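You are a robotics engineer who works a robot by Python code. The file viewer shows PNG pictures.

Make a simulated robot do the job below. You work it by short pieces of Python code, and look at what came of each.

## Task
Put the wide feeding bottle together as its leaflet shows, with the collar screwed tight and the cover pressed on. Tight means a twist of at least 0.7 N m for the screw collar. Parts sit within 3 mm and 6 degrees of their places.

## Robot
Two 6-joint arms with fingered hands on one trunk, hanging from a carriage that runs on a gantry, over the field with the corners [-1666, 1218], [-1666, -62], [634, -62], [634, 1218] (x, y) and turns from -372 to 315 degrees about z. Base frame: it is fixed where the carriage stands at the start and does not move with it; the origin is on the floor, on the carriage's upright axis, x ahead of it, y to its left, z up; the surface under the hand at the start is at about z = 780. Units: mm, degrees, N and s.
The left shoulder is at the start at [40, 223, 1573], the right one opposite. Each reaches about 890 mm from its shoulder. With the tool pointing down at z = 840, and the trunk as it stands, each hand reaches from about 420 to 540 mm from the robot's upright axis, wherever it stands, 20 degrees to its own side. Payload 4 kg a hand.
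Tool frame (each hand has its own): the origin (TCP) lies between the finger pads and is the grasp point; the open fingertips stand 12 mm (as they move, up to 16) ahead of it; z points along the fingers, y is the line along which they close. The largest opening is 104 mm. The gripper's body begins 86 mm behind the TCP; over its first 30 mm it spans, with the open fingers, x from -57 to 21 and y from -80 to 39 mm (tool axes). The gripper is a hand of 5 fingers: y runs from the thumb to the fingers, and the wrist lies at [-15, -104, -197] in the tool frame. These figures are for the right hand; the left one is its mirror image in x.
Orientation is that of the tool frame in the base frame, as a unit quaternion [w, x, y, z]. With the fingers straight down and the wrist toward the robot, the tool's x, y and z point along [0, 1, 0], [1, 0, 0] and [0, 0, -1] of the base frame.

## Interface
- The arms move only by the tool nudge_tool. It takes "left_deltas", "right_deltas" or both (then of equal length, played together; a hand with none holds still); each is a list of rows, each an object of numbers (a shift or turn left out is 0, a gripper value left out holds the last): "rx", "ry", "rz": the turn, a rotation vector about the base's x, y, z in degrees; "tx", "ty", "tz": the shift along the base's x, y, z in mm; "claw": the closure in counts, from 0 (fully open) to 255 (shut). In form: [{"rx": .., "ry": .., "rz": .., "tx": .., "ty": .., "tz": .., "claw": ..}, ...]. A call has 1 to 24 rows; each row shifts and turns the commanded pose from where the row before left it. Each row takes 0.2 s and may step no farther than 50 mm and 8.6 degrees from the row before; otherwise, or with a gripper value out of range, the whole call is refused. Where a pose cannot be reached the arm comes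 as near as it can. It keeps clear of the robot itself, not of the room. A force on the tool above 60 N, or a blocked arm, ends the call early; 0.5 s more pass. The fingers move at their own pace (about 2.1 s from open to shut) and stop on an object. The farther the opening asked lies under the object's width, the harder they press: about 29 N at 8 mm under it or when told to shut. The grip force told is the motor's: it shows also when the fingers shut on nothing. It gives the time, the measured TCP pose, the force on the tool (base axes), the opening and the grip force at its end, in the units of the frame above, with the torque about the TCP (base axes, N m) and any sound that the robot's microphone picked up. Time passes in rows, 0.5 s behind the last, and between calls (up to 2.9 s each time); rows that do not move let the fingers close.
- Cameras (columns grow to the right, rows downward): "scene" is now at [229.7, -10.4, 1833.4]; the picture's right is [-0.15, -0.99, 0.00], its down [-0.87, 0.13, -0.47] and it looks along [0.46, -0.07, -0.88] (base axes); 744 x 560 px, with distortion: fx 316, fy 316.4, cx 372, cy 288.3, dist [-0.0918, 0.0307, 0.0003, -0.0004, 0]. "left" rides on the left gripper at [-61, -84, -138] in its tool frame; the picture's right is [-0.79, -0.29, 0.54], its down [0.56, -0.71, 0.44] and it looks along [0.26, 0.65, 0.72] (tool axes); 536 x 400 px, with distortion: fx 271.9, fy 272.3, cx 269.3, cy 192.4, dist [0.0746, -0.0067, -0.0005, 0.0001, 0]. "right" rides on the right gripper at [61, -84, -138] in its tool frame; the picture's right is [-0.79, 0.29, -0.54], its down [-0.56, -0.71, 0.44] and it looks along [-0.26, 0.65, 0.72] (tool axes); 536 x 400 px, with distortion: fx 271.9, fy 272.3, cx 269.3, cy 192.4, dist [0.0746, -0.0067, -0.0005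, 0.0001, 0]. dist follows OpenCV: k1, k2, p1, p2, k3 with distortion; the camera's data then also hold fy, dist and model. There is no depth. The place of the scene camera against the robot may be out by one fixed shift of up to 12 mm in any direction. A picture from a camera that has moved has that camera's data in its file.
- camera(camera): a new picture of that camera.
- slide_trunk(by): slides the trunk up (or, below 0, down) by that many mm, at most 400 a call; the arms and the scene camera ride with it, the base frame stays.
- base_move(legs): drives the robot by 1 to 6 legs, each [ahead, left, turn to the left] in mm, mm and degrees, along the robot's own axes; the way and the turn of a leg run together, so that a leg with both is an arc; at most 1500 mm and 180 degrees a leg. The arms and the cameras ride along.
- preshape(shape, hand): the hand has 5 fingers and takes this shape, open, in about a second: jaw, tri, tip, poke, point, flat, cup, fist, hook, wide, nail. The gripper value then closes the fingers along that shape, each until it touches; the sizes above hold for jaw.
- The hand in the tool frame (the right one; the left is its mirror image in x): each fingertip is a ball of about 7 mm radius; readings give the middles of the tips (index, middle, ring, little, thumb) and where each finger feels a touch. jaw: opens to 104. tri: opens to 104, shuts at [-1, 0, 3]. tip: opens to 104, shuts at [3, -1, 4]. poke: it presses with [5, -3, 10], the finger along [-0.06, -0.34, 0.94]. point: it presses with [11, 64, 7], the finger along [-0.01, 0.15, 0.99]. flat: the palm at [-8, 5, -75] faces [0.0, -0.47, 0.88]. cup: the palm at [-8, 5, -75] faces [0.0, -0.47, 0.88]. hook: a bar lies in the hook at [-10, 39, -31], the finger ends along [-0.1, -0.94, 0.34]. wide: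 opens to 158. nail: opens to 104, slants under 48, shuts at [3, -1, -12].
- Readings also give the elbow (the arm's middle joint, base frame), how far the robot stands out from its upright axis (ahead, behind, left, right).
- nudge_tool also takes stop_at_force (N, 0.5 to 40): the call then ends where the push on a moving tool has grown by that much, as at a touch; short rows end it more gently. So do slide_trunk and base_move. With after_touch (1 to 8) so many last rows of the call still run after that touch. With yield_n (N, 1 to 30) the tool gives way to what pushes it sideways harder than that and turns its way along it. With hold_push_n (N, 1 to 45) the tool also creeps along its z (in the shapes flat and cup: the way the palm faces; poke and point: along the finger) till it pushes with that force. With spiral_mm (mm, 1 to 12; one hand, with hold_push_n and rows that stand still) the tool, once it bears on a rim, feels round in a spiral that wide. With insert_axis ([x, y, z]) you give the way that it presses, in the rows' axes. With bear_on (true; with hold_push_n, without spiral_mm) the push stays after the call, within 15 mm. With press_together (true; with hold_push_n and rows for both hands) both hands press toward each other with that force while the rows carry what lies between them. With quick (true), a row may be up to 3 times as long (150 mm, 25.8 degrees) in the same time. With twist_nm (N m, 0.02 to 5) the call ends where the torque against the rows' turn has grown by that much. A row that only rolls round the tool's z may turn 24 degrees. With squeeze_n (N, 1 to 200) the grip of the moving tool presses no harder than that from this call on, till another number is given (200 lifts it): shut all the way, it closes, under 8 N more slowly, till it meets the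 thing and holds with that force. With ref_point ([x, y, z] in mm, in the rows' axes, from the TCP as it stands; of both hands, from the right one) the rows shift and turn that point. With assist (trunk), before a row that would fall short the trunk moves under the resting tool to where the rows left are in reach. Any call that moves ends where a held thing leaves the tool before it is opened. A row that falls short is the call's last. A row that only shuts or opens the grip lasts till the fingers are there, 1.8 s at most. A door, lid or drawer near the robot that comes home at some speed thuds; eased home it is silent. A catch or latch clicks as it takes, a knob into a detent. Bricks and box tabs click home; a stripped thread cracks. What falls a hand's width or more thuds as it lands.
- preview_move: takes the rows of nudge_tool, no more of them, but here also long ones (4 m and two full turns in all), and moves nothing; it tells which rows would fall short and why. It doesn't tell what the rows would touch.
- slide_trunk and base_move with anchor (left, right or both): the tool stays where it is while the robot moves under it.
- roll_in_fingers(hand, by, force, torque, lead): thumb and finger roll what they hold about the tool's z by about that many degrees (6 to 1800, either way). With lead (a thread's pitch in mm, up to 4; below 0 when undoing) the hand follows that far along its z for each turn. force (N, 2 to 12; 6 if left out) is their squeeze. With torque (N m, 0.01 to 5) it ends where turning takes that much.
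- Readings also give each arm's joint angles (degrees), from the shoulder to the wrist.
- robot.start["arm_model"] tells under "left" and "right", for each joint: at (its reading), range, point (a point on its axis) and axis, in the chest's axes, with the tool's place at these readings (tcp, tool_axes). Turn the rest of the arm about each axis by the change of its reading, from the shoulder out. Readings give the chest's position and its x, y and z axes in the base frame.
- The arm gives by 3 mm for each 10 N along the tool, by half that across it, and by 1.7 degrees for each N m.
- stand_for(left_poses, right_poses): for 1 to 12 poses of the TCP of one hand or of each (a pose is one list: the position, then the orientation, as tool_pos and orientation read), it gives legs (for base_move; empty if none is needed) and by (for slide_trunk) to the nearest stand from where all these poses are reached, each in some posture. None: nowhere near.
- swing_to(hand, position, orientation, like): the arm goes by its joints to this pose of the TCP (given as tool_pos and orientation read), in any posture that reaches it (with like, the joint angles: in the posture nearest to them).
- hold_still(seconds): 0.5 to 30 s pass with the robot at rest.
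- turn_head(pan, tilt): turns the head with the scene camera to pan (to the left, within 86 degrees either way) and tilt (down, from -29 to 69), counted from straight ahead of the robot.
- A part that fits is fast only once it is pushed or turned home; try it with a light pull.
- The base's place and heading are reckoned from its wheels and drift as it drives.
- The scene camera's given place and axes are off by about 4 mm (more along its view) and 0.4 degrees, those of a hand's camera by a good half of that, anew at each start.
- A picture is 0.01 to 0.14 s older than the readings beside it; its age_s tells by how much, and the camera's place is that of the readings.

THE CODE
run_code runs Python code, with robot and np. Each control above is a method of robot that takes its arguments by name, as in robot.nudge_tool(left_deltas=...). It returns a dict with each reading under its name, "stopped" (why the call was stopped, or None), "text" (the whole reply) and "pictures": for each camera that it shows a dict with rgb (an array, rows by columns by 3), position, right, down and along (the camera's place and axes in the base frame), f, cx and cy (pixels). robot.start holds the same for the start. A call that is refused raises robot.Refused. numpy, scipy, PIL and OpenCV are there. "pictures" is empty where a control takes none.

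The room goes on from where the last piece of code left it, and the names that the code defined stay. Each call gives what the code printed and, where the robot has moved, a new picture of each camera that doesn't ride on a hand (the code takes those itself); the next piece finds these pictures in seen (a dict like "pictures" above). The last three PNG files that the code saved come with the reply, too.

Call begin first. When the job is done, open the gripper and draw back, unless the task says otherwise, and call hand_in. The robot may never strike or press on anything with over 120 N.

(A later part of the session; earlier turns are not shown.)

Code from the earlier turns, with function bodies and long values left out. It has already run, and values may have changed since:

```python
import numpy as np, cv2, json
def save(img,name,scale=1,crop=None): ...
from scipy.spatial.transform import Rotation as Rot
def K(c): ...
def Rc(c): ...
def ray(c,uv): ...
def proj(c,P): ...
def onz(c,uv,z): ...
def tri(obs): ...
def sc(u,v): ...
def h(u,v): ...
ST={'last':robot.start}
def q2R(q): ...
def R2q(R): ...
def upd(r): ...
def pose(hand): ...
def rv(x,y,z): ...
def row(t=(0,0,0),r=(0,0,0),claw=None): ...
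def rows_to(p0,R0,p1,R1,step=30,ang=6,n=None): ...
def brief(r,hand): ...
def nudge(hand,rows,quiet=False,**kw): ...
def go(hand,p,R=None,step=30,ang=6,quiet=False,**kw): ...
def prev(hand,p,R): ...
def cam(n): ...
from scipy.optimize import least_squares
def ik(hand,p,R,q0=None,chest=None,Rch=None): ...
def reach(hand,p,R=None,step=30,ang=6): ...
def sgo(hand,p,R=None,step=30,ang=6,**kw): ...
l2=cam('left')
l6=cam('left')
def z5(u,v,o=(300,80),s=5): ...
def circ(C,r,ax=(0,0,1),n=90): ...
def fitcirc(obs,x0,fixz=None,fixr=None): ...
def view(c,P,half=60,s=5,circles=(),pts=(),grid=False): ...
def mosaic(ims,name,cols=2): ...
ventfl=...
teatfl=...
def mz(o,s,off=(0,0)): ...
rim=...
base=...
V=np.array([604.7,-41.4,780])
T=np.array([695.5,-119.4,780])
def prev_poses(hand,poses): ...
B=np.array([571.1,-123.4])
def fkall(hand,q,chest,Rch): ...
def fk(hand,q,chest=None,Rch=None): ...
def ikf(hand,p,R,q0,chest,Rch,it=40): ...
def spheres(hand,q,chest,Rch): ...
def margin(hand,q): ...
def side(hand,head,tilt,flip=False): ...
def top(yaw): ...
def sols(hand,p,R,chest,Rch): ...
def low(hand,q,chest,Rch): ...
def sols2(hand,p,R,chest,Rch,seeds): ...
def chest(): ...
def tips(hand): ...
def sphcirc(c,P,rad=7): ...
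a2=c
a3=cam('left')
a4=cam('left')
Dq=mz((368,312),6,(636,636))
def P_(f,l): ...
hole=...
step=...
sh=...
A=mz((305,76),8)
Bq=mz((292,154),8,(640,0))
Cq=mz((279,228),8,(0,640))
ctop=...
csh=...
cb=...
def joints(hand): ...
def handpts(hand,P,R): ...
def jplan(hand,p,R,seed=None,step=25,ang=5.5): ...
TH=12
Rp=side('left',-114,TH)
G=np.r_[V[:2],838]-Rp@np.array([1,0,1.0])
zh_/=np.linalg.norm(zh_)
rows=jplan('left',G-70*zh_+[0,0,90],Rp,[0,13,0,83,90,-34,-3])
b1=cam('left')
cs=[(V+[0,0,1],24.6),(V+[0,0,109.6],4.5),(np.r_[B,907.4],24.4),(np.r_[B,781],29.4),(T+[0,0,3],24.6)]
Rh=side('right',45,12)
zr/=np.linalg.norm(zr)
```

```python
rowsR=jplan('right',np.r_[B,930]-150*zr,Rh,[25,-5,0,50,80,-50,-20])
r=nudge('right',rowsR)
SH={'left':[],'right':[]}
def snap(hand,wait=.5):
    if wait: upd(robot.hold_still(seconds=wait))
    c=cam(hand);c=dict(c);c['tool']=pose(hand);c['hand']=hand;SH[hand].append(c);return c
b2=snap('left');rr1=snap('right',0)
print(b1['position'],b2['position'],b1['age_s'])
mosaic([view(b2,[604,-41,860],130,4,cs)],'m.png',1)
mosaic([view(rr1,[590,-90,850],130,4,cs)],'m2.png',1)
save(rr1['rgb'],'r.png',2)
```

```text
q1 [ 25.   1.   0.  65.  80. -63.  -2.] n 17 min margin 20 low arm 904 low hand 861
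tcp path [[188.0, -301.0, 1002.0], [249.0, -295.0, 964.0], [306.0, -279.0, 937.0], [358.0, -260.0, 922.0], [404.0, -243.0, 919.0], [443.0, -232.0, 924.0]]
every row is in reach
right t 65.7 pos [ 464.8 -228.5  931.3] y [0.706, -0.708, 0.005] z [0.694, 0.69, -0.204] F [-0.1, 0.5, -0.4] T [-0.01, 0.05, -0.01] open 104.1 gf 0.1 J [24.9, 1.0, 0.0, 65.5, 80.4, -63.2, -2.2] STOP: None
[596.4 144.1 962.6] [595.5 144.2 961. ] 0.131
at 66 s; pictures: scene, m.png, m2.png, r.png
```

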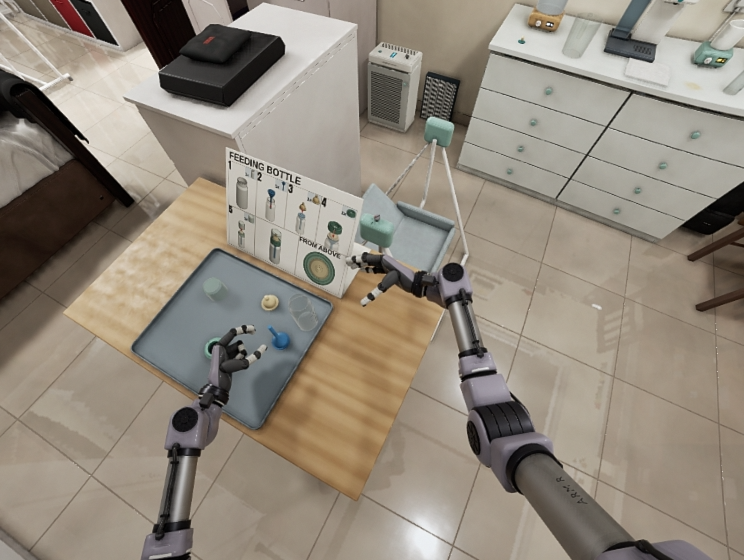

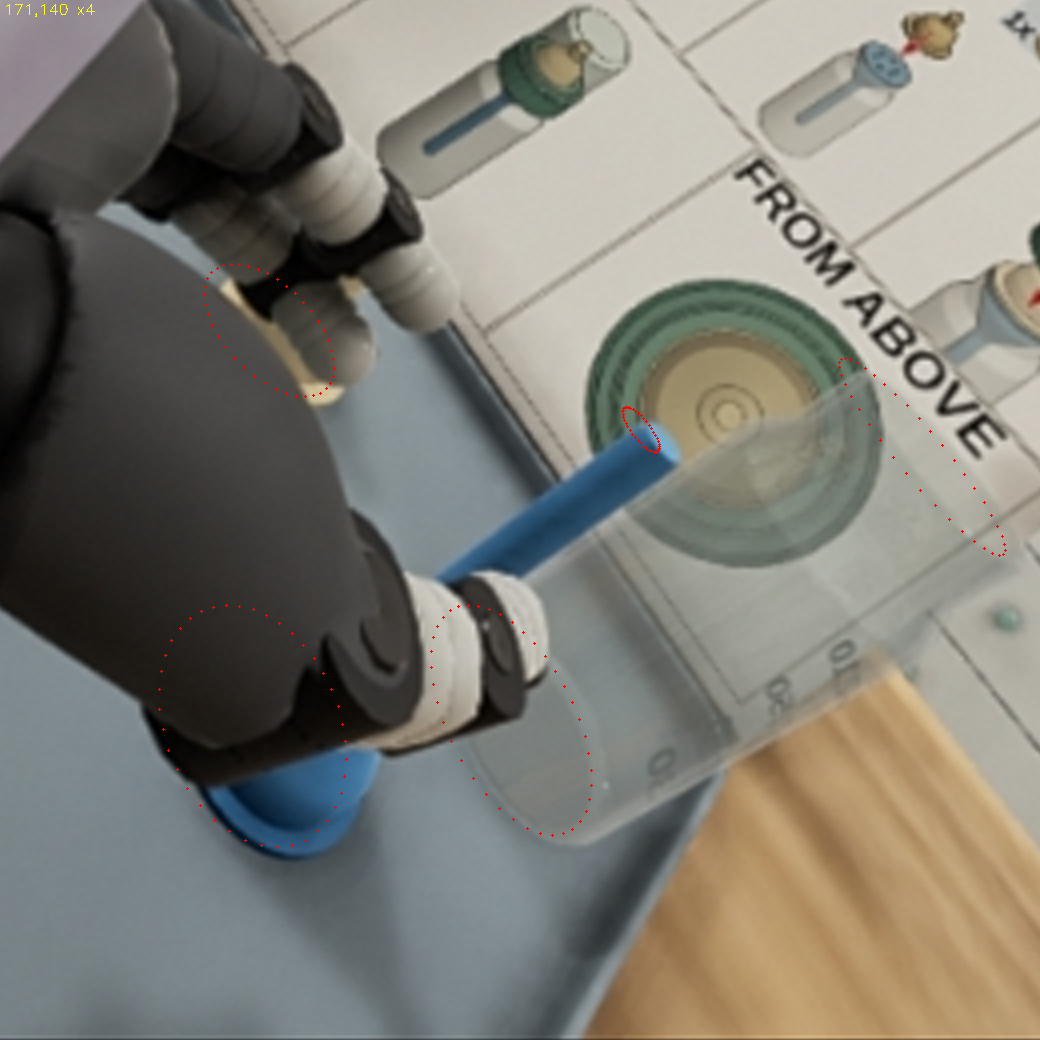

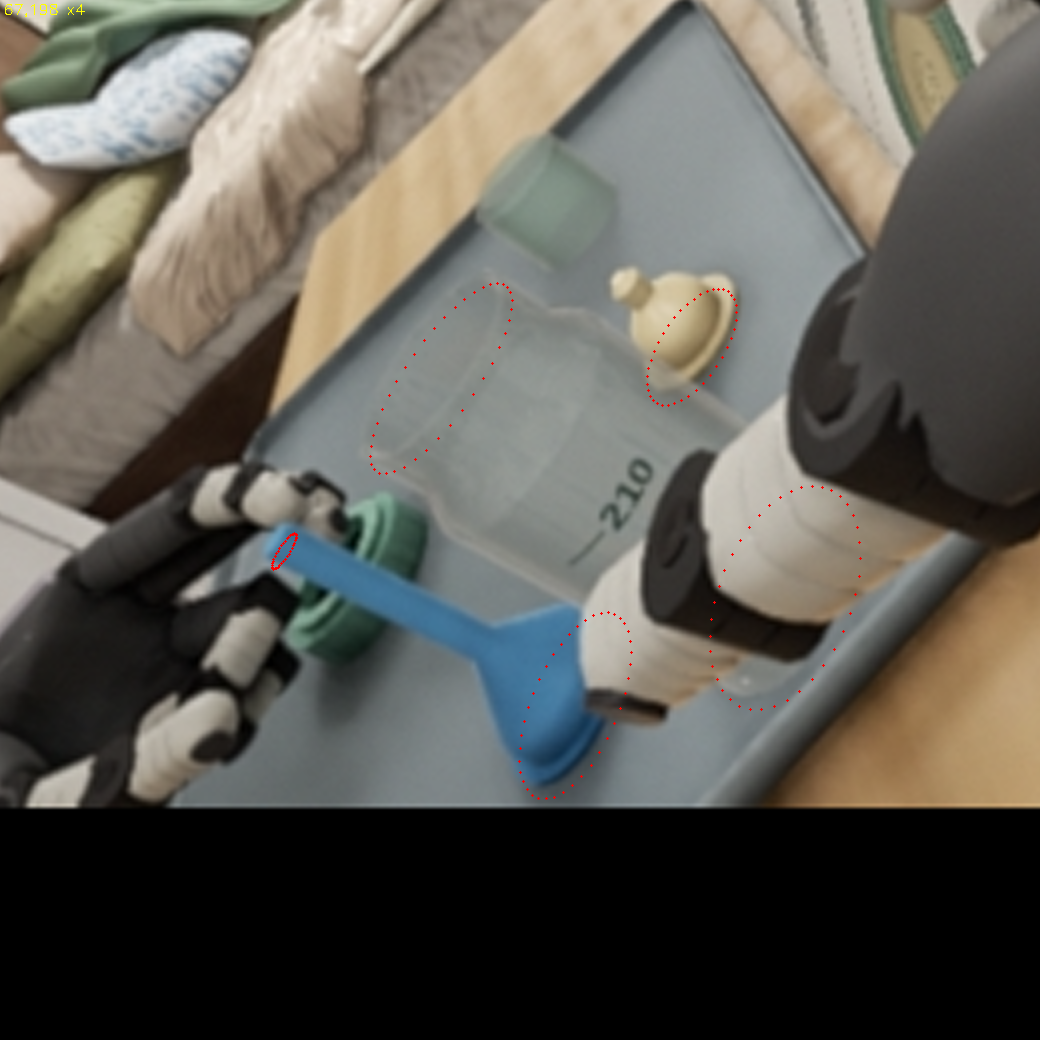

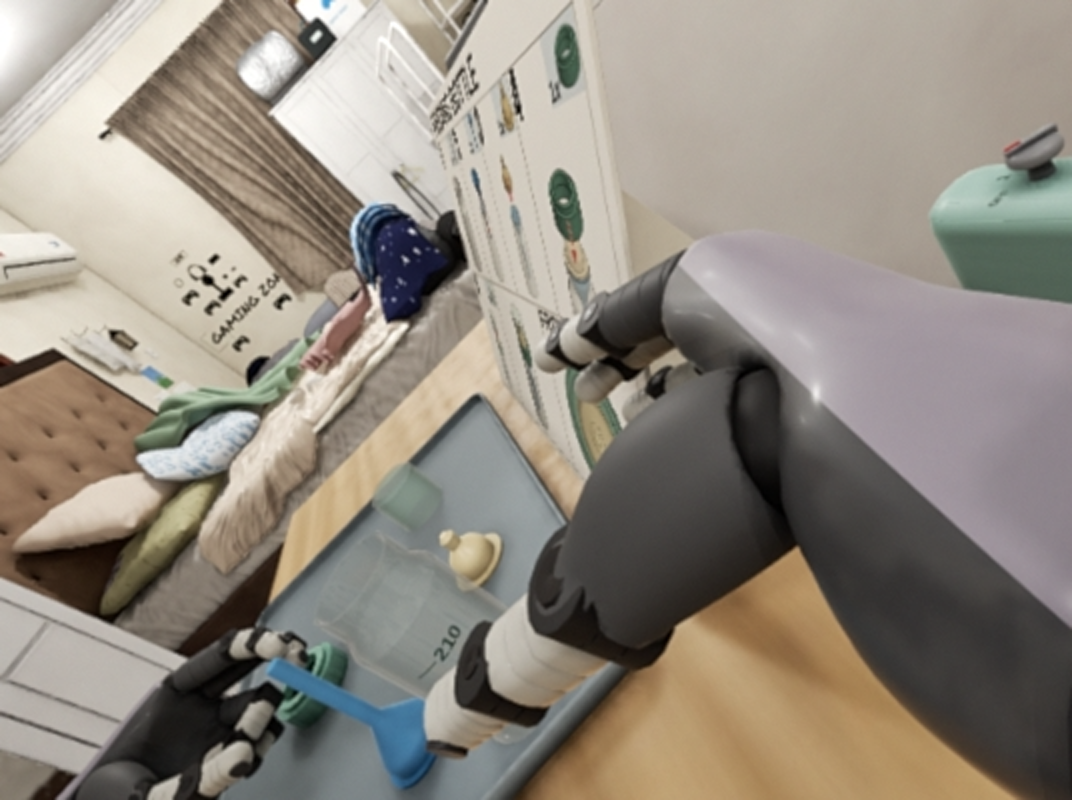

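```python
sgo('left',G-70*zh_+[0,0,120],quiet=True);snap('left',1)
rows=jplan('left',[690,0,1000],top(-75),[10,6,0,100,20,-80,-10]);nudge('left',rows,True);snap('left',1)
sgo('left',[680,-90,985],top(-95),quiet=True);snap('left',1)
sgo('left',[620,-60,985],top(-125),quiet=True);snap('left',1)
sgo('left',[740,-60,940],top(-60),quiet=True);snap('left',1)
sgo('left',[690,-30,960],top(-40),quiet=True);snap('left',1)
sgo('left',[690,30,930],rv(-20,0,0)@top(-85),quiet=True);snap('left',1)
mosaic([c['rgb'] for c in SH['left']],'m.png',3)
```

```text
q1 [ 17.  11.   0. 112.  23. -93. -11.] n 19 min margin 8 low arm 934 low hand 888
tcp path [[633.0, 23.0, 960.0], [627.0, -1.0, 958.0], [628.0, -16.0, 956.0], [637.0, -24.0, 956.0], [651.0, -24.0, 962.0], [668.0, -18.0, 973.0], [685.0, -5.0, 992.0]]
every row is in reach
at 87 s; pictures: scene, m.png
```

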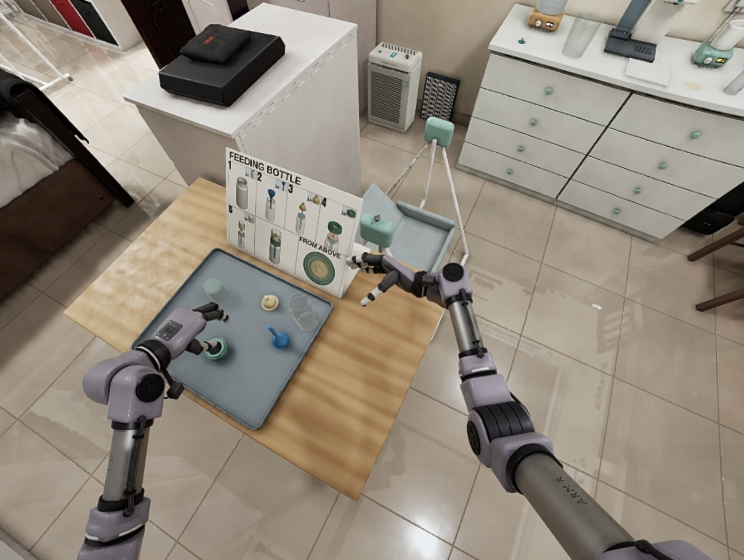

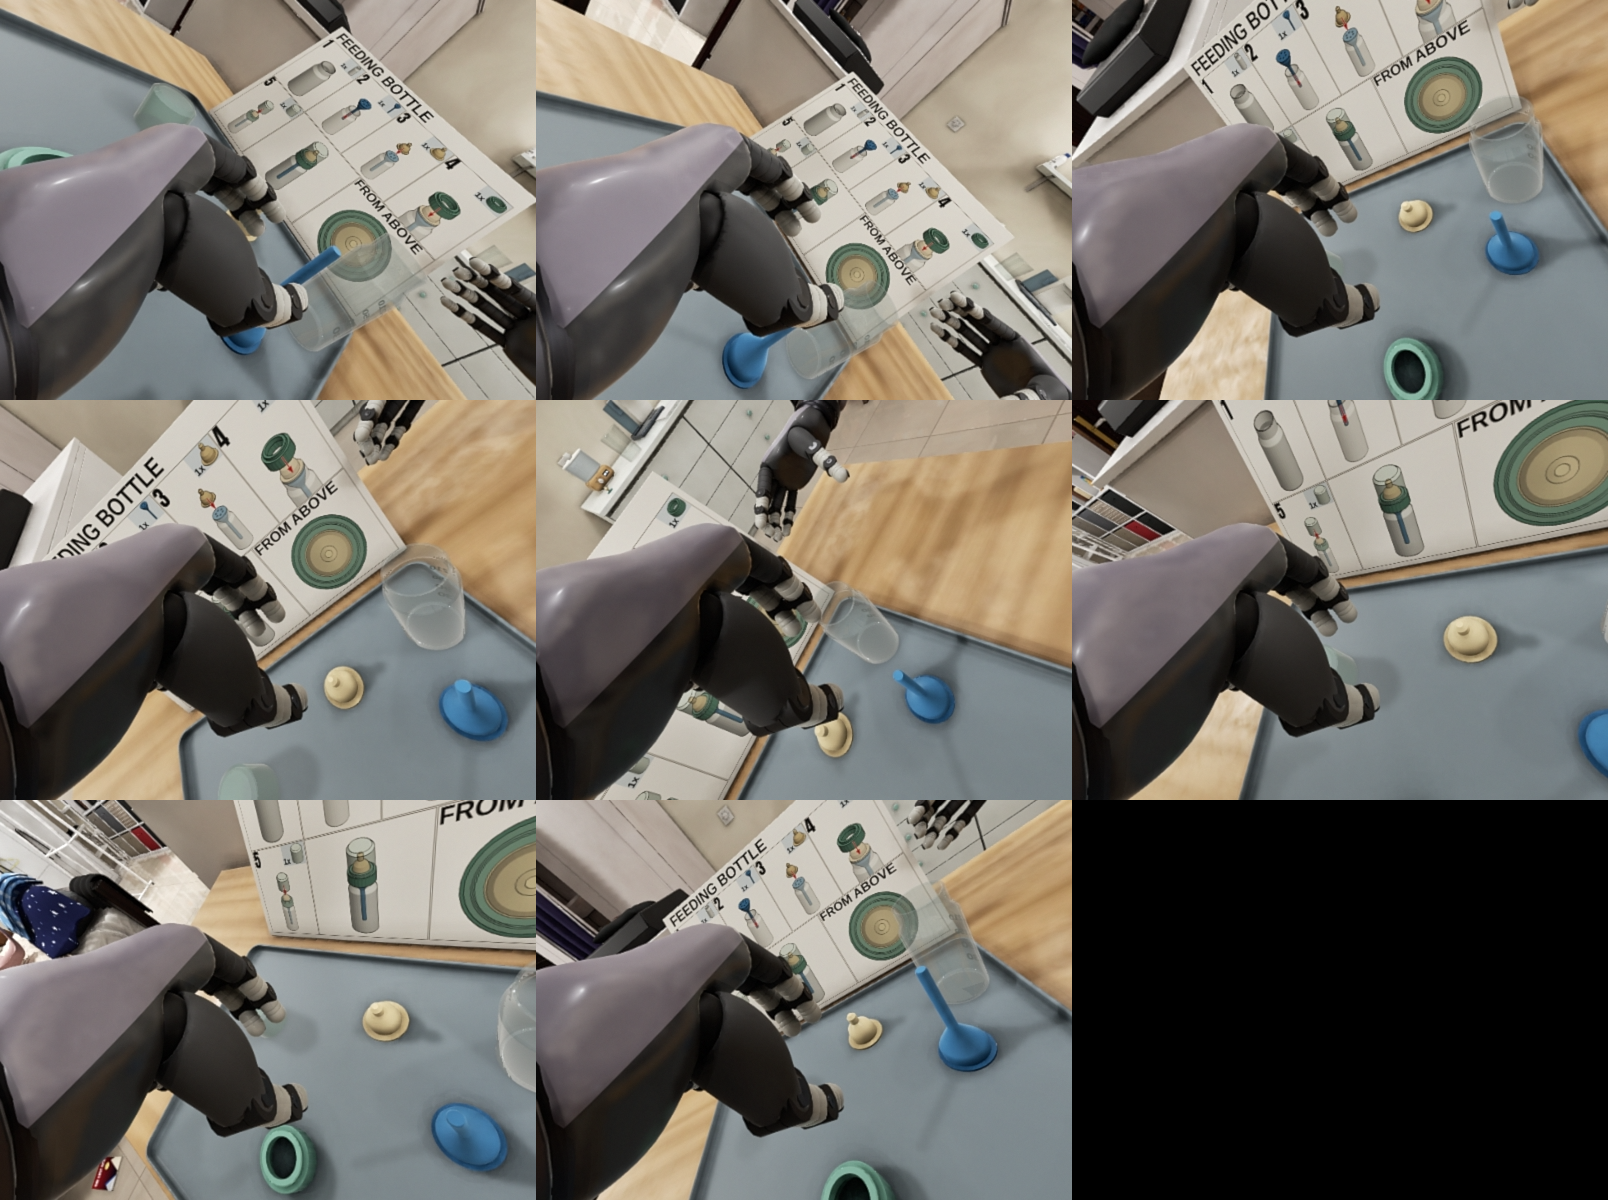

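```python
L=SH['left']
def mo(i,u,v): return (u-536*(i%3),v-400*(i//3))
pc,_=tri([(L[0],mo(0,354,245)),(L[2],mo(2,1441,97)),(L[3],mo(3,329,553)),(L[5],mo(5,1567,468)),(L[6],mo(6,529,883)),(L[7],mo(7,882,927))]);print(pc,_)
p4,_=tri([(L[0],mo(0,448,206)),(L[3],mo(3,278,449)),(L[7],mo(7,851,835)),(L[1],mo(1,936,240))]);print(p4,_)
p5,_=tri([(L[0],mo(0,285,90)),(L[5],mo(5,1279,507)),(L[6],mo(6,257,859))]);print(p5,_)
nrm=np.cross(p4-pc,p5-pc);nrm/=np.linalg.norm(nrm);nrm*=np.sign(nrm[1]);print(np.round(nrm,3).tolist())
ex=np.cross([0,0,1],nrm);ex/=np.linalg.norm(ex);ey=np.cross(ex,nrm);print(ex,ey)
xs=np.arange(-380,110,.7);ys=np.arange(-260,80,.7)
X,Y=np.meshgrid(xs,ys);PW=pc+X[...,None]*ex+Y[...,None]*ey
rect=[]
for c in L:
    uv=proj(c,PW.reshape(-1,3)).reshape(*X.shape,2).astype(np.float32)
    rect.append((cv2.remap(cv2.cvtColor(c['rgb'],cv2.COLOR_RGB2GRAY),uv[...,0],uv[...,1],cv2.INTER_CUBIC),uv))
mosaic([np.dstack([cv2.resize(a,None,fx=.7,fy=.7)]*3) for a,_ in rect],'m.png',3)
```

```text
[ 604.6 -253.4  838.1] [array([-2.7, -3.5]), array([0.9, 1.2]), array([ 1. , -0.2]), array([-2.3,  0.9]), array([ 6., -3.]), array([ 1.2, -1.6])]
[ 576.5 -325.9  958.6] [array([-3.3, -2.8]), array([ 1.3, -2.3]), array([ 1.2, -1.9]), array([-0.7,  0.6])]
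[ 872.5 -253.4  914.8] [array([ -2.1, -11.4]), array([ 9.4, -0.7]), array([ 4.5, -0.3])]
[-0.14, 0.863, 0.486]
[-1.  -0.2  0. ] [-0.1  0.5 -0.9]
at 87 s; pictures: m.png
```

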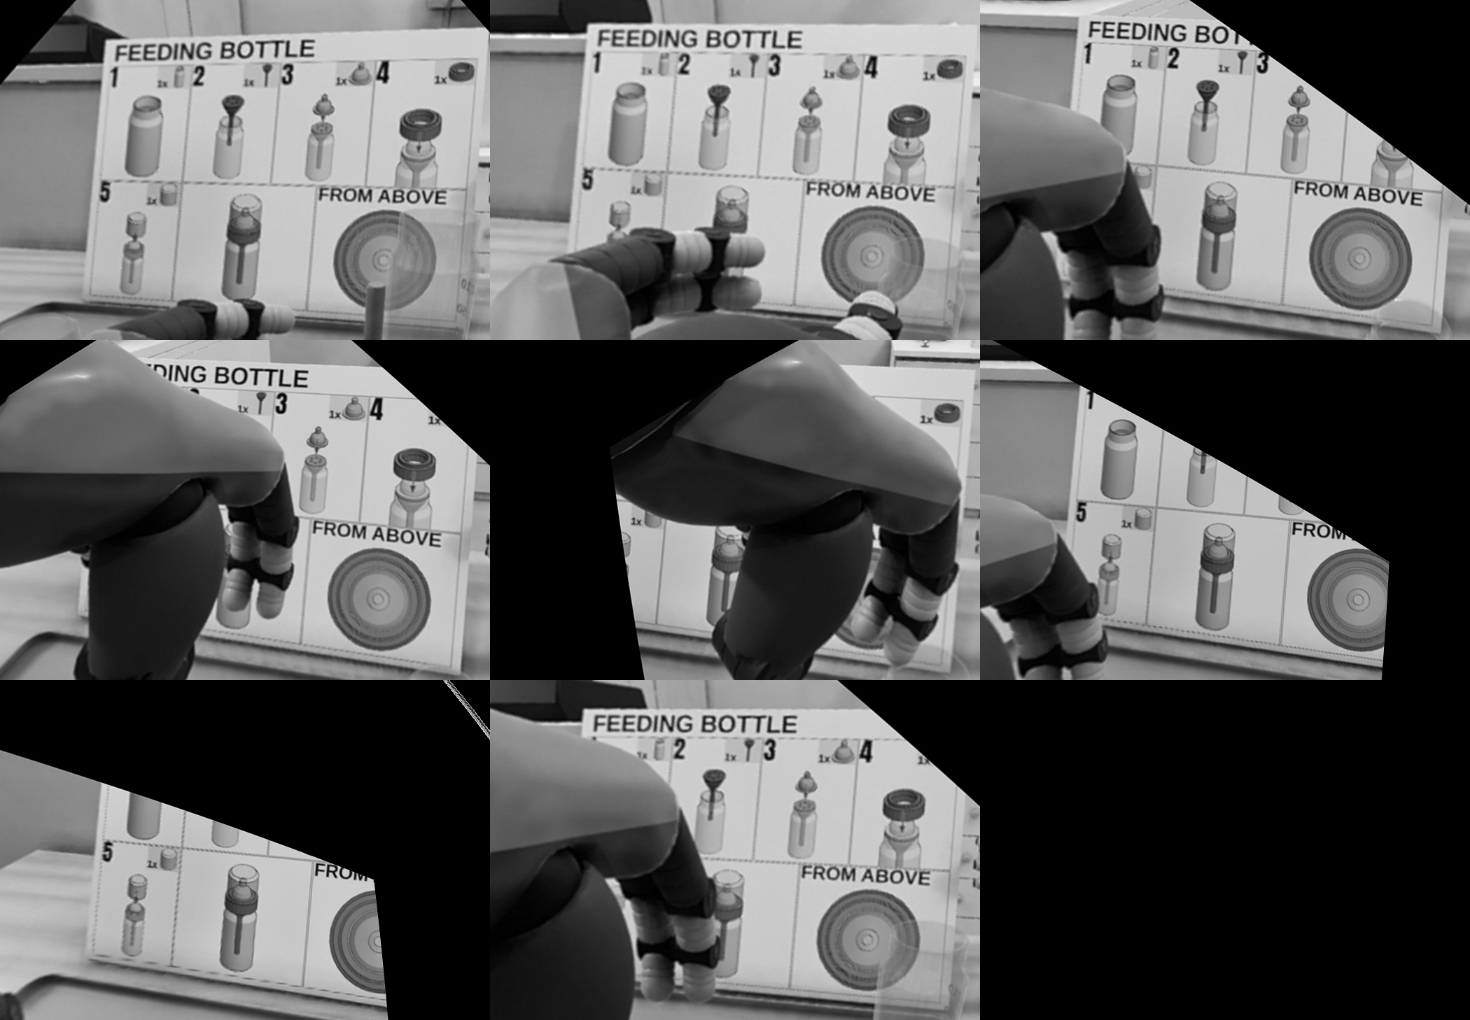

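```python
def rectify(c,pc,nrm):
    nrm=np.array(nrm,float);nrm/=np.linalg.norm(nrm)
    ex=np.cross([0,0,1],nrm);ex/=np.linalg.norm(ex);ey=np.cross(ex,nrm)
    X,Y=np.meshgrid(np.arange(-380,110,.7),np.arange(-260,80,.7));PW=pc+X[...,None]*ex+Y[...,None]*ey
    uv=proj(c,PW.reshape(-1,3)).reshape(*X.shape,2).astype(np.float32)
    return cv2.remap(cv2.cvtColor(c['rgb'],cv2.COLOR_RGB2GRAY),uv[...,0],uv[...,1],cv2.INTER_CUBIC),uv
nrm=[0,.857,.515]
def leaf_tracks(L,ref=0,thr=.88):
    rect=[rectify(c,pc,nrm) for c in L]
    g0=rect[ref][0]
    m=np.zeros_like(g0);m[45:400,90:640]=255
    kp=cv2.goodFeaturesToTrack(cv2.GaussianBlur(g0,(0,0),2),90,.02,22,mask=m,blockSize=11)[:,0].astype(int)
    tr=[]
    for x,y in kp:
        w=18;t=g0[y-w:y+w+1,x-w:x+w+1];o={ref:rect[ref][1][y,x].astype(float)}
        for i,(g,uv) in enumerate(rect):
            if i==ref: continue
            S=22
            if y-w-S<0 or x-w-S<0 or y+w+S>=g.shape[0] or x+w+S>=g.shape[1]: continue
            m_=cv2.matchTemplate(g[y-w-S:y+w+S+1,x-w-S:x+w+S+1],t,cv2.TM_CCOEFF_NORMED)
            j,k=np.unravel_index(m_.argmax(),m_.shape)
            if m_[j,k]<thr or j in(0,2*S) or k in (0,2*S): continue
            dy=.5*(m_[j-1,k]-m_[j+1,k])/(m_[j-1,k]-2*m_[j,k]+m_[j+1,k]);dx=.5*(m_[j,k-1]-m_[j,k+1])/(m_[j,k-1]-2*m_[j,k]+m_[j,k+1])
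            xx=x+k-S+dx;yy=y+j-S+dy
            o[i]=cv2.remap(uv,np.array([[xx]],np.float32),np.array([[yy]],np.float32),cv2.INTER_LINEAR)[0,0].astype(float)
        if len(o)>=3: tr.append(o)
    return tr,rect
tr,rect=leaf_tracks(L)
print(len(tr),[sum(i in o for o in tr) for i in range(len(L))])
mosaic([np.dstack([cv2.resize(a,None,fx=.7,fy=.7)]*3) for a,_ in rect],'m.png',3)
ims=[view(c,V+[0,0,109.6],20,8) for c in L]+[view(c,T+[0,0,39],20,8) for c in L]
mosaic(ims,'m2.png',4)
```

```text
86 [86, 81, 53, 42, 6, 26, 18, 61]
at 87 s; pictures: m.png, m2.png
```

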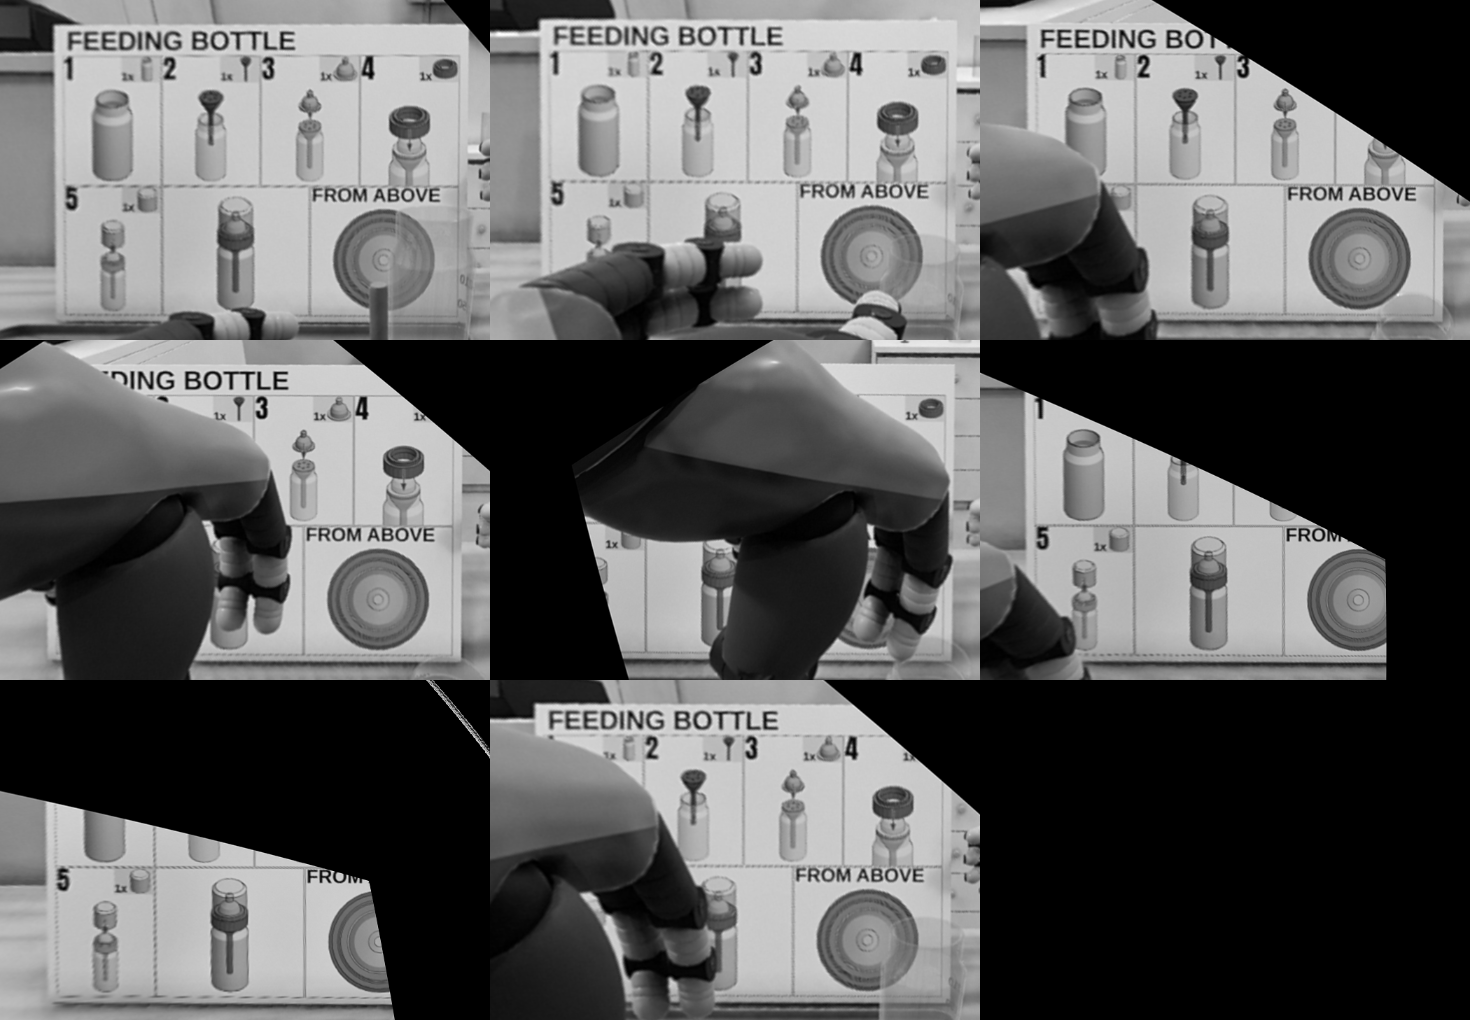

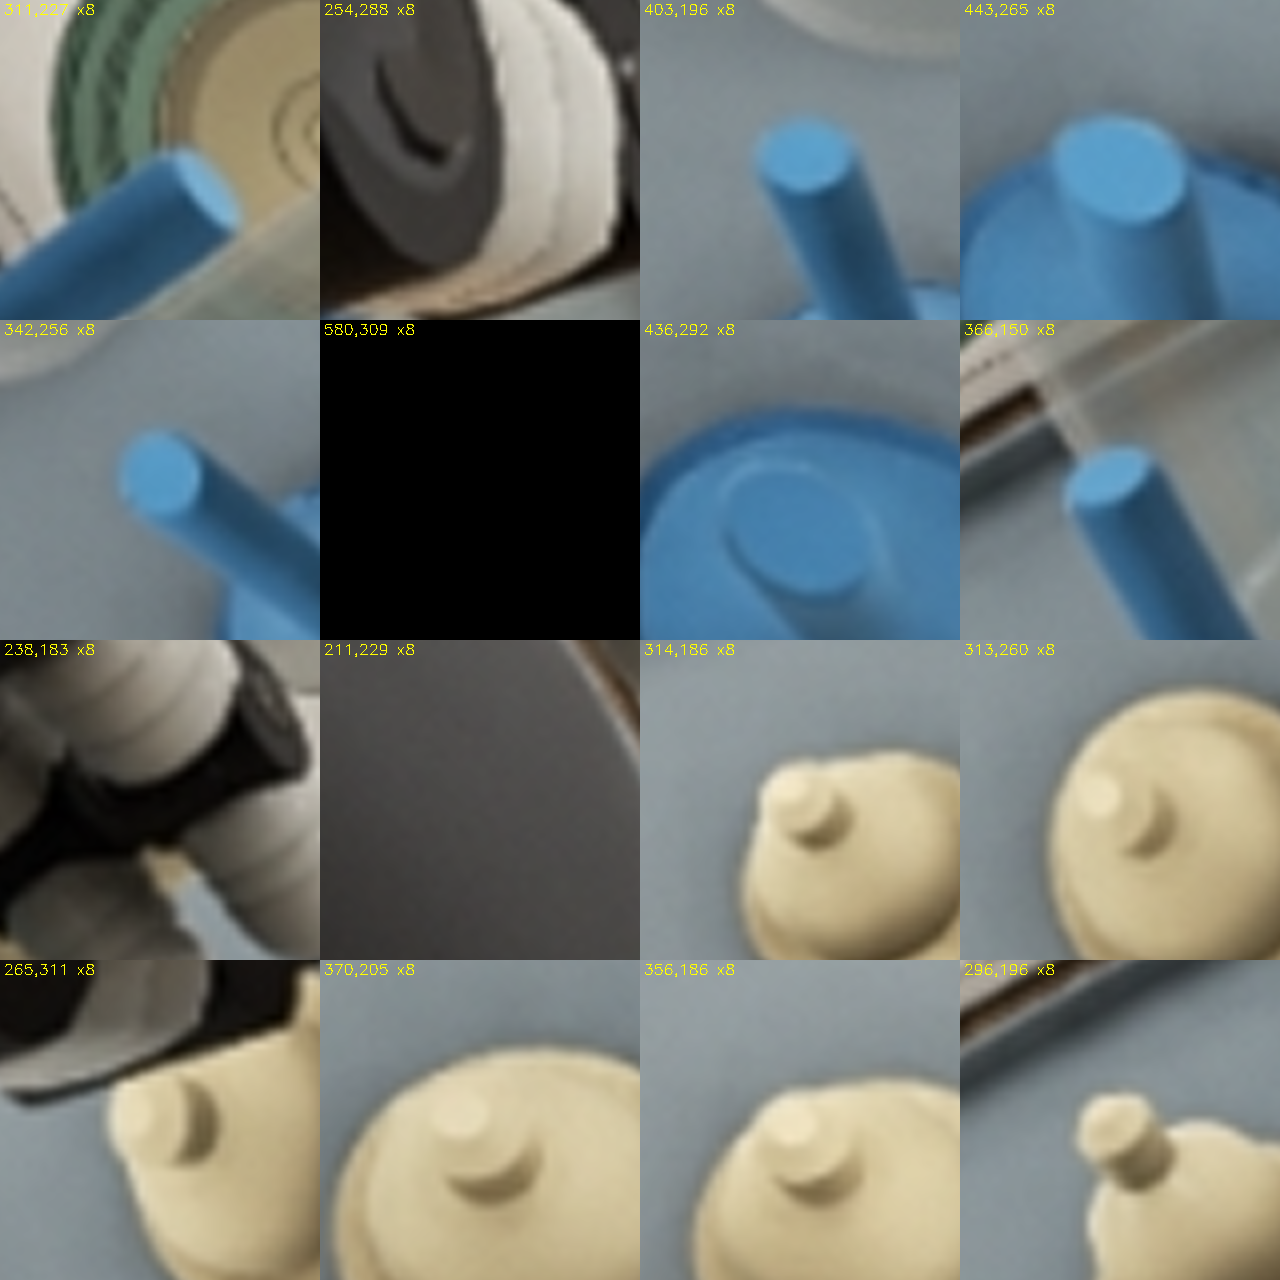

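```python
def t8(o,u,v): return np.array([o[0]+((u%320)+.5)/8-.5,o[1]+((v%320)+.5)/8-.5])
trV={0:t8((311,227),205,190),2:t8((403,196),805,155),3:t8((443,265),1120,168),4:t8((342,256),161,473),6:t8((436,292),797,528),7:t8((366,150),1110,479)}
trT={2:t8((314,186),791,790),3:t8((313,260),1100,792),4:t8((265,311),133,1116),5:t8((370,205),460,1115),6:t8((356,186),790,1122),7:t8((296,196),1112,1117)}
def adj(c,x,dp=None):
    c=dict(c);R=Rc(c).T;pos=c['position']+R@x[:3];R=R@cv2.Rodrigues(np.radians(np.array(x[3:6],float)))[0]
    if dp is not None:
        Q=cv2.Rodrigues(np.radians(np.array(dp[3:6],float)))[0];pos=pos+dp[:3];R=Q@R
    c['position']=pos;c['right'],c['down'],c['along']=R.T
    if len(x)>6: c['f']*=1+x[6]/100;c['fy']*=1+x[6]/100
    return c
from scipy.sparse import lil_matrix
def BA(L,tracks,nf=7,sp=.3,sr=.08):
    P0=np.array([tri([(L[i],uv) for i,uv in o.items()])[0] for o in tracks]);n=len(L)
    idx=[np.array([k for k,o in enumerate(tracks) if i in o]) for i in range(n)]
    obs=[np.array([tracks[k][i] for k in idx[i]]) for i in range(n)]
    def f(x):
        m=x[:nf];dp=x[nf:nf+6*n].reshape(n,6);P=x[nf+6*n:].reshape(-1,3)
        out=[((proj(adj(L[i],m,dp[i]),P[idx[i]])-obs[i])/.4).ravel() for i in range(n)]
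        out.append((dp/np.array([sp]*3+[sr]*3)).ravel());out.append(m/np.array([3,3,4,.4,.4,.4,1])[:nf])
        return np.concatenate(out)
    o=least_squares(f,np.r_[np.zeros(nf+6*n),P0.ravel()],loss='soft_l1',f_scale=2,max_nfev=25,x_scale='jac')
    cov=np.linalg.inv(o.jac.T@o.jac)
    print('mount',np.round(o.x[:nf],2).tolist(),'sd',np.round(np.sqrt(np.diag(cov))[:nf],2).tolist(),'rms px',.4*np.sqrt(np.mean(o.fun[:-6*n-nf]**2)))
    print(np.round(o.x[nf:nf+6*n].reshape(n,6),2).tolist())
    return o.x[:nf],o.x[nf+6*n:].reshape(-1,3)
for nf in (6,7):
    m,P=BA(L,tr+[trV,trT],nf);print(P[-2:])
```

```text
mount [0.09, -2.17, -4.37, 0.16, -0.09, -0.11] sd [0.44, 0.42, 0.81, 0.06, 0.07, 0.11] rms px 0.0745727886465673
[[0.21, -0.11, 0.2, -0.09, -0.06, 0.1], [-0.17, 0.07, -0.25, 0.19, 0.05, -0.07], [0.24, 0.32, -0.12, 0.15, -0.03, 0.12], [-0.13, 0.01, 0.17, -0.05, -0.03, -0.07], [-0.0, -0.09, -0.04, -0.01, 0.03, 0.02], [-0.01, -0.06, -0.12, 0.03, 0.02, -0.02], [-0.02, -0.16, 0.1, -0.11, -0.0, 0.01], [-0.1, 0.06, 0.05, -0.0, 0.02, -0.09]]
[[ 602.3  -40.5  894.2]
 [ 694.9 -121.5  823.9]]
mount [0.08, -2.16, -4.15, 0.16, -0.09, -0.12, -0.13] sd [0.44, 0.42, 0.96, 0.06, 0.08, 0.11, 0.3] rms px 0.07438422629532945
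[[0.22, -0.11, 0.19, -0.08, -0.06, 0.1], [-0.16, 0.05, -0.25, 0.19, 0.05, -0.06], [0.23, 0.34, -0.12, 0.15, -0.03, 0.13], [-0.13, 0.01, 0.18, -0.05, -0.03, -0.07], [-0.01, -0.09, -0.04, -0.01, 0.03, 0.01], [-0.0, -0.05, -0.12, 0.03, 0.02, -0.02], [-0.03, -0.16, 0.11, -0.11, 0.0, 0.02], [-0.1, 0.05, 0.04, 0.01, 0.02, -0.09]]
[[ 602.3  -40.5  894.1]
 [ 695.  -121.5  823.8]]
at 87 s; pictures: none, as the robot has not moved
```

```python
MO={'left':np.array([0.09,-2.17,-4.37,0.16,-0.09,-0.11]),'right':np.zeros(6)}
def fx(c,hand='left'): return adj(c,MO[hand])
def fo(obs): return [(fx(c),p) for c,p in obs]
for n,o,x0 in [('vent fl',ventfl,[604,-40,783,26]),('teat fl',teatfl,[695,-120,783,24]),('rim',rim,[571,-123,907,24]),('base',base,[571,-123,783,29]),('hole',hole,[738,60,805,18]),('step',step,[738,60,805,23]),('csh',sh,[738,60,800,28]),('cover top',ctop,[850,-75,830,22]),('cover sh',csh,[850,-75,830,28]),('cover b',cb,[850,-75,785,28])]:
    print(n,fitcirc(fo(o),x0))
ims=[]
V=np.array([602.3,-40.5,785]);T=np.array([694.9,-121.5,785])
B=np.array([569,-124.5])
cs=[(V+[0,0,1],24.6),(V+[0,0,109.2],4.5),(np.r_[B,912],24.5),(np.r_[B,785],29.5),(T+[0,0,3],24.5)]
for i in (0,3,4,7): ims.append(view(fx(L[i]),np.r_[B,860],80,4,cs))
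mosaic(ims,'m.png')
c=fx(L[-1]);tp=tips('left')
mosaic([view(c,pose('left')[0],80,6,[sphcirc(c,tp[0]),sphcirc(c,tp[1]),sphcirc(c,tp[4])])],'m2.png',1)
```

```text
vent fl (array([602. , -42.7, 782.4,  24.9]), 0.71)
teat fl (array([ 694. , -121.4,  784.8,   24.8]), 0.75)
rim (array([ 568.5, -124.5,  911.4,   24.5]), 0.96)
base (array([ 568.1, -125.2,  783.1,   29.6]), 0.74)
hole (array([737.7,  59.9, 814. ,  18.4]), 0.8)
step (array([737.2,  59.7, 816.5,  23.6]), 0.64)
csh (array([736.8,  60.2, 813. ,  29.3]), 0.52)
cover top (array([848.2, -76.8, 835.3,  21.8]), 0.8)
cover sh (array([849.3, -76.6, 832.9,  28.7]), 0.9)
cover b (array([848.4, -76.7, 789.8,  29.1]), 0.59)
at 87 s; pictures: m.png, m2.png
```

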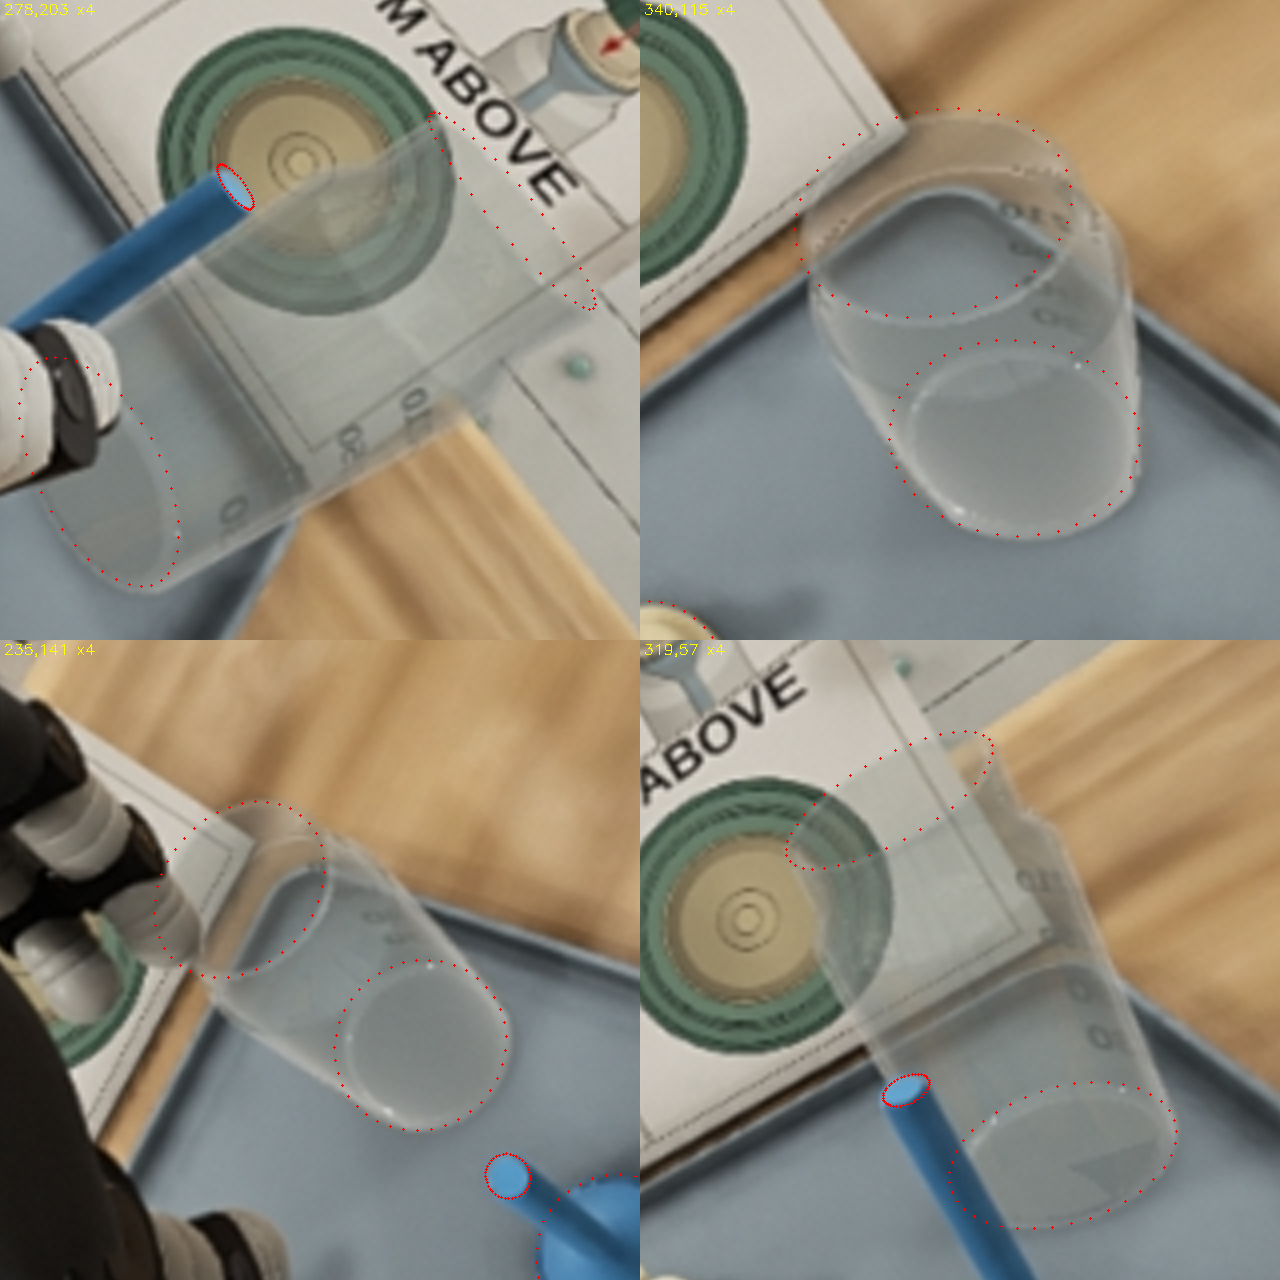

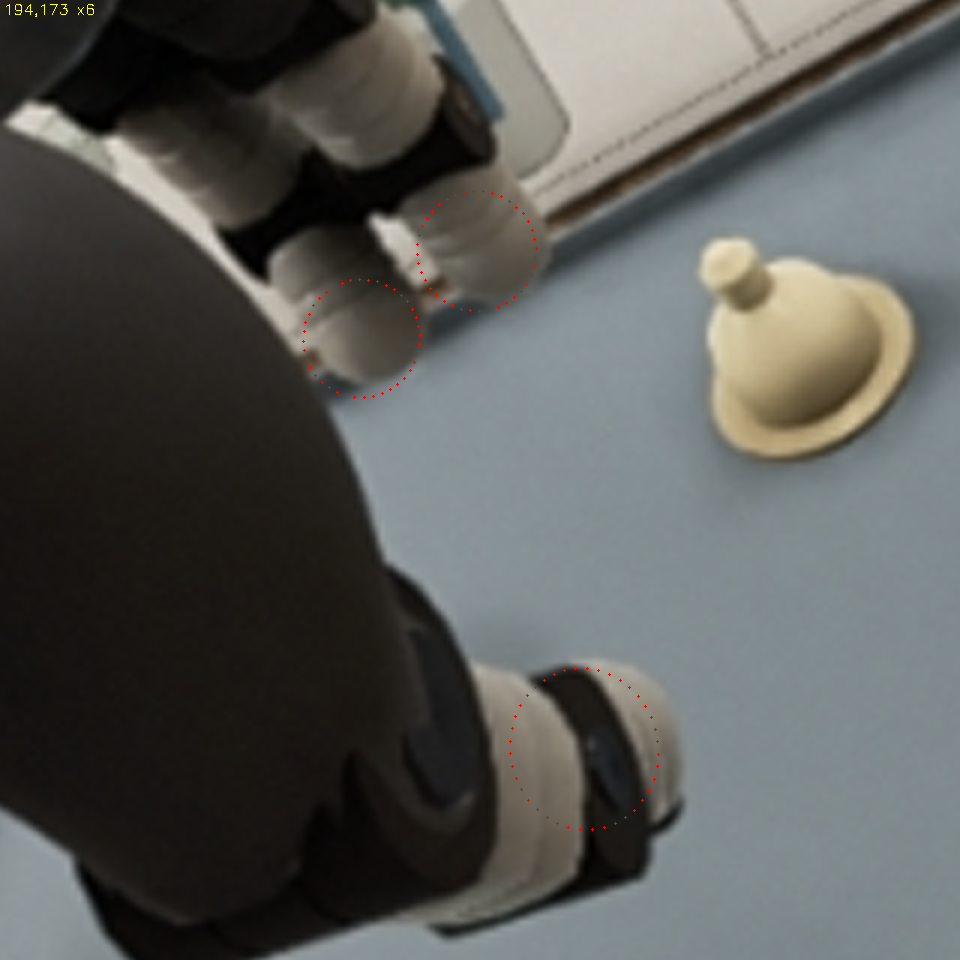

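```python
B=np.array([568.5,-124.8]);V=np.array([602.3,-40.8,784]);T=np.array([694.7,-121.5,784]);C=np.array([737.4,59.9,784]);Kc=np.array([848.5,-76.7,784])
def settle(hand,p,R,tol=.6,n=3,**kw):
    for k in range(n):
        upd(robot.hold_still(seconds=.6));p0,R0=pose(hand)
        e=np.linalg.norm(p-p0);a=np.degrees(np.linalg.norm(Rot.from_matrix(R@R0.T).as_rotvec()))
        if e<tol and a<.4: break
        go(hand,p,R,quiet=True,**kw)
    else: upd(robot.hold_still(seconds=.6))
    brief(ST['last'],hand)
Rp=side('left',-113,TH)
G=np.r_[V[:2],843]-Rp@np.array([1,0,1.0])
zh_=np.r_[Rp[:2,2],0];zh_/=np.linalg.norm(zh_)
sgo('left',[680,40,975],quiet=True)
rows=jplan('left',G-70*zh_+[0,0,100],Rp,[0,13,0,83,90,-34,-3]);nudge('left',rows)
sgo('left',G-35*zh_+[0,0,30],Rp)
upd(robot.hold_still(seconds=.6))
r=sgo('left',G,Rp,step=8,stop_at_force=4)
if not r['stopped']: settle('left',G,Rp)
c=fx(snap('left',0));rr=snap('right',0)
cs=[(V+[0,0,1],24.6),(V+[0,0,110],4.5),(V+[0,0,59],4.5)]
tp=tips('left');print(ST['last']['left_fingertips'])
mosaic([view(c,G,80,4,cs),view(rr,G,64,5,cs+[sphcirc(rr,t) for t in tp])],'m.png')
```

```text
q1 [-18.  21.   0. 112.  67. -17.  36.] n 17 min margin 7 low arm 919 low hand 880
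tcp path [[681.0, 40.0, 975.0], [662.0, 29.0, 966.0], [646.0, 21.0, 960.0], [636.0, 16.0, 956.0], [630.0, 15.0, 952.0], [628.0, 19.0, 948.0]]
every row is in reach
left t 91.7 pos [630.3  24.7 942.4] y [0.922, -0.387, 0.002] z [-0.378, -0.903, -0.203] F [-0.5, 0.1, 0.9] T [-0.01, 0.0, -0.01] open 42.2 gf 0.1 J [-18.3, 21.2, 0.0, 112.0, 66.7, -17.0, 35.3] STOP: None
left t 92.7 pos [616.4  -8.8 875.9] y [0.922, -0.388, 0.003] z [-0.378, -0.901, -0.213] F [0.7, -0.2, 0.2] T [-0.03, 0.01, -0.03] open 42.2 gf 0.2 J [-11.9, 14.9, 0.0, 98.0, 86.7, -18.7, 8.1] STOP: None
left t 95.6 pos [601.3 -40.9 843.7] y [0.92, -0.391, 0.002] z [-0.382, -0.899, -0.213] F [-0.8, 0.0, 0.3] T [0.04, 0.01, 0.0] open 42.2 gf 0.1 J [-7.0, 10.5, 0.0, 88.9, 94.5, -20.5, -4.6] STOP: None
left t 99.4 pos [603.8 -40.  844.5] y [0.919, -0.393, 0.003] z [-0.384, -0.899, -0.211] F [-0.8, -0.5, -0.7] T [-0.01, 0.02, 0.01] open 42.2 gf 0.0 J [-6.7, 10.8, 0.0, 88.5, 94.7, -20.5, -4.6] STOP: None
[[-7.5, 28.6, 3.8], [10.6, 27.9, 4.4], [25.6, -7.0, -54.1], [42.1, -10.7, -62.5], [0.3, -28.3, 3.1]]
at 99 s; pictures: scene, m.png
```

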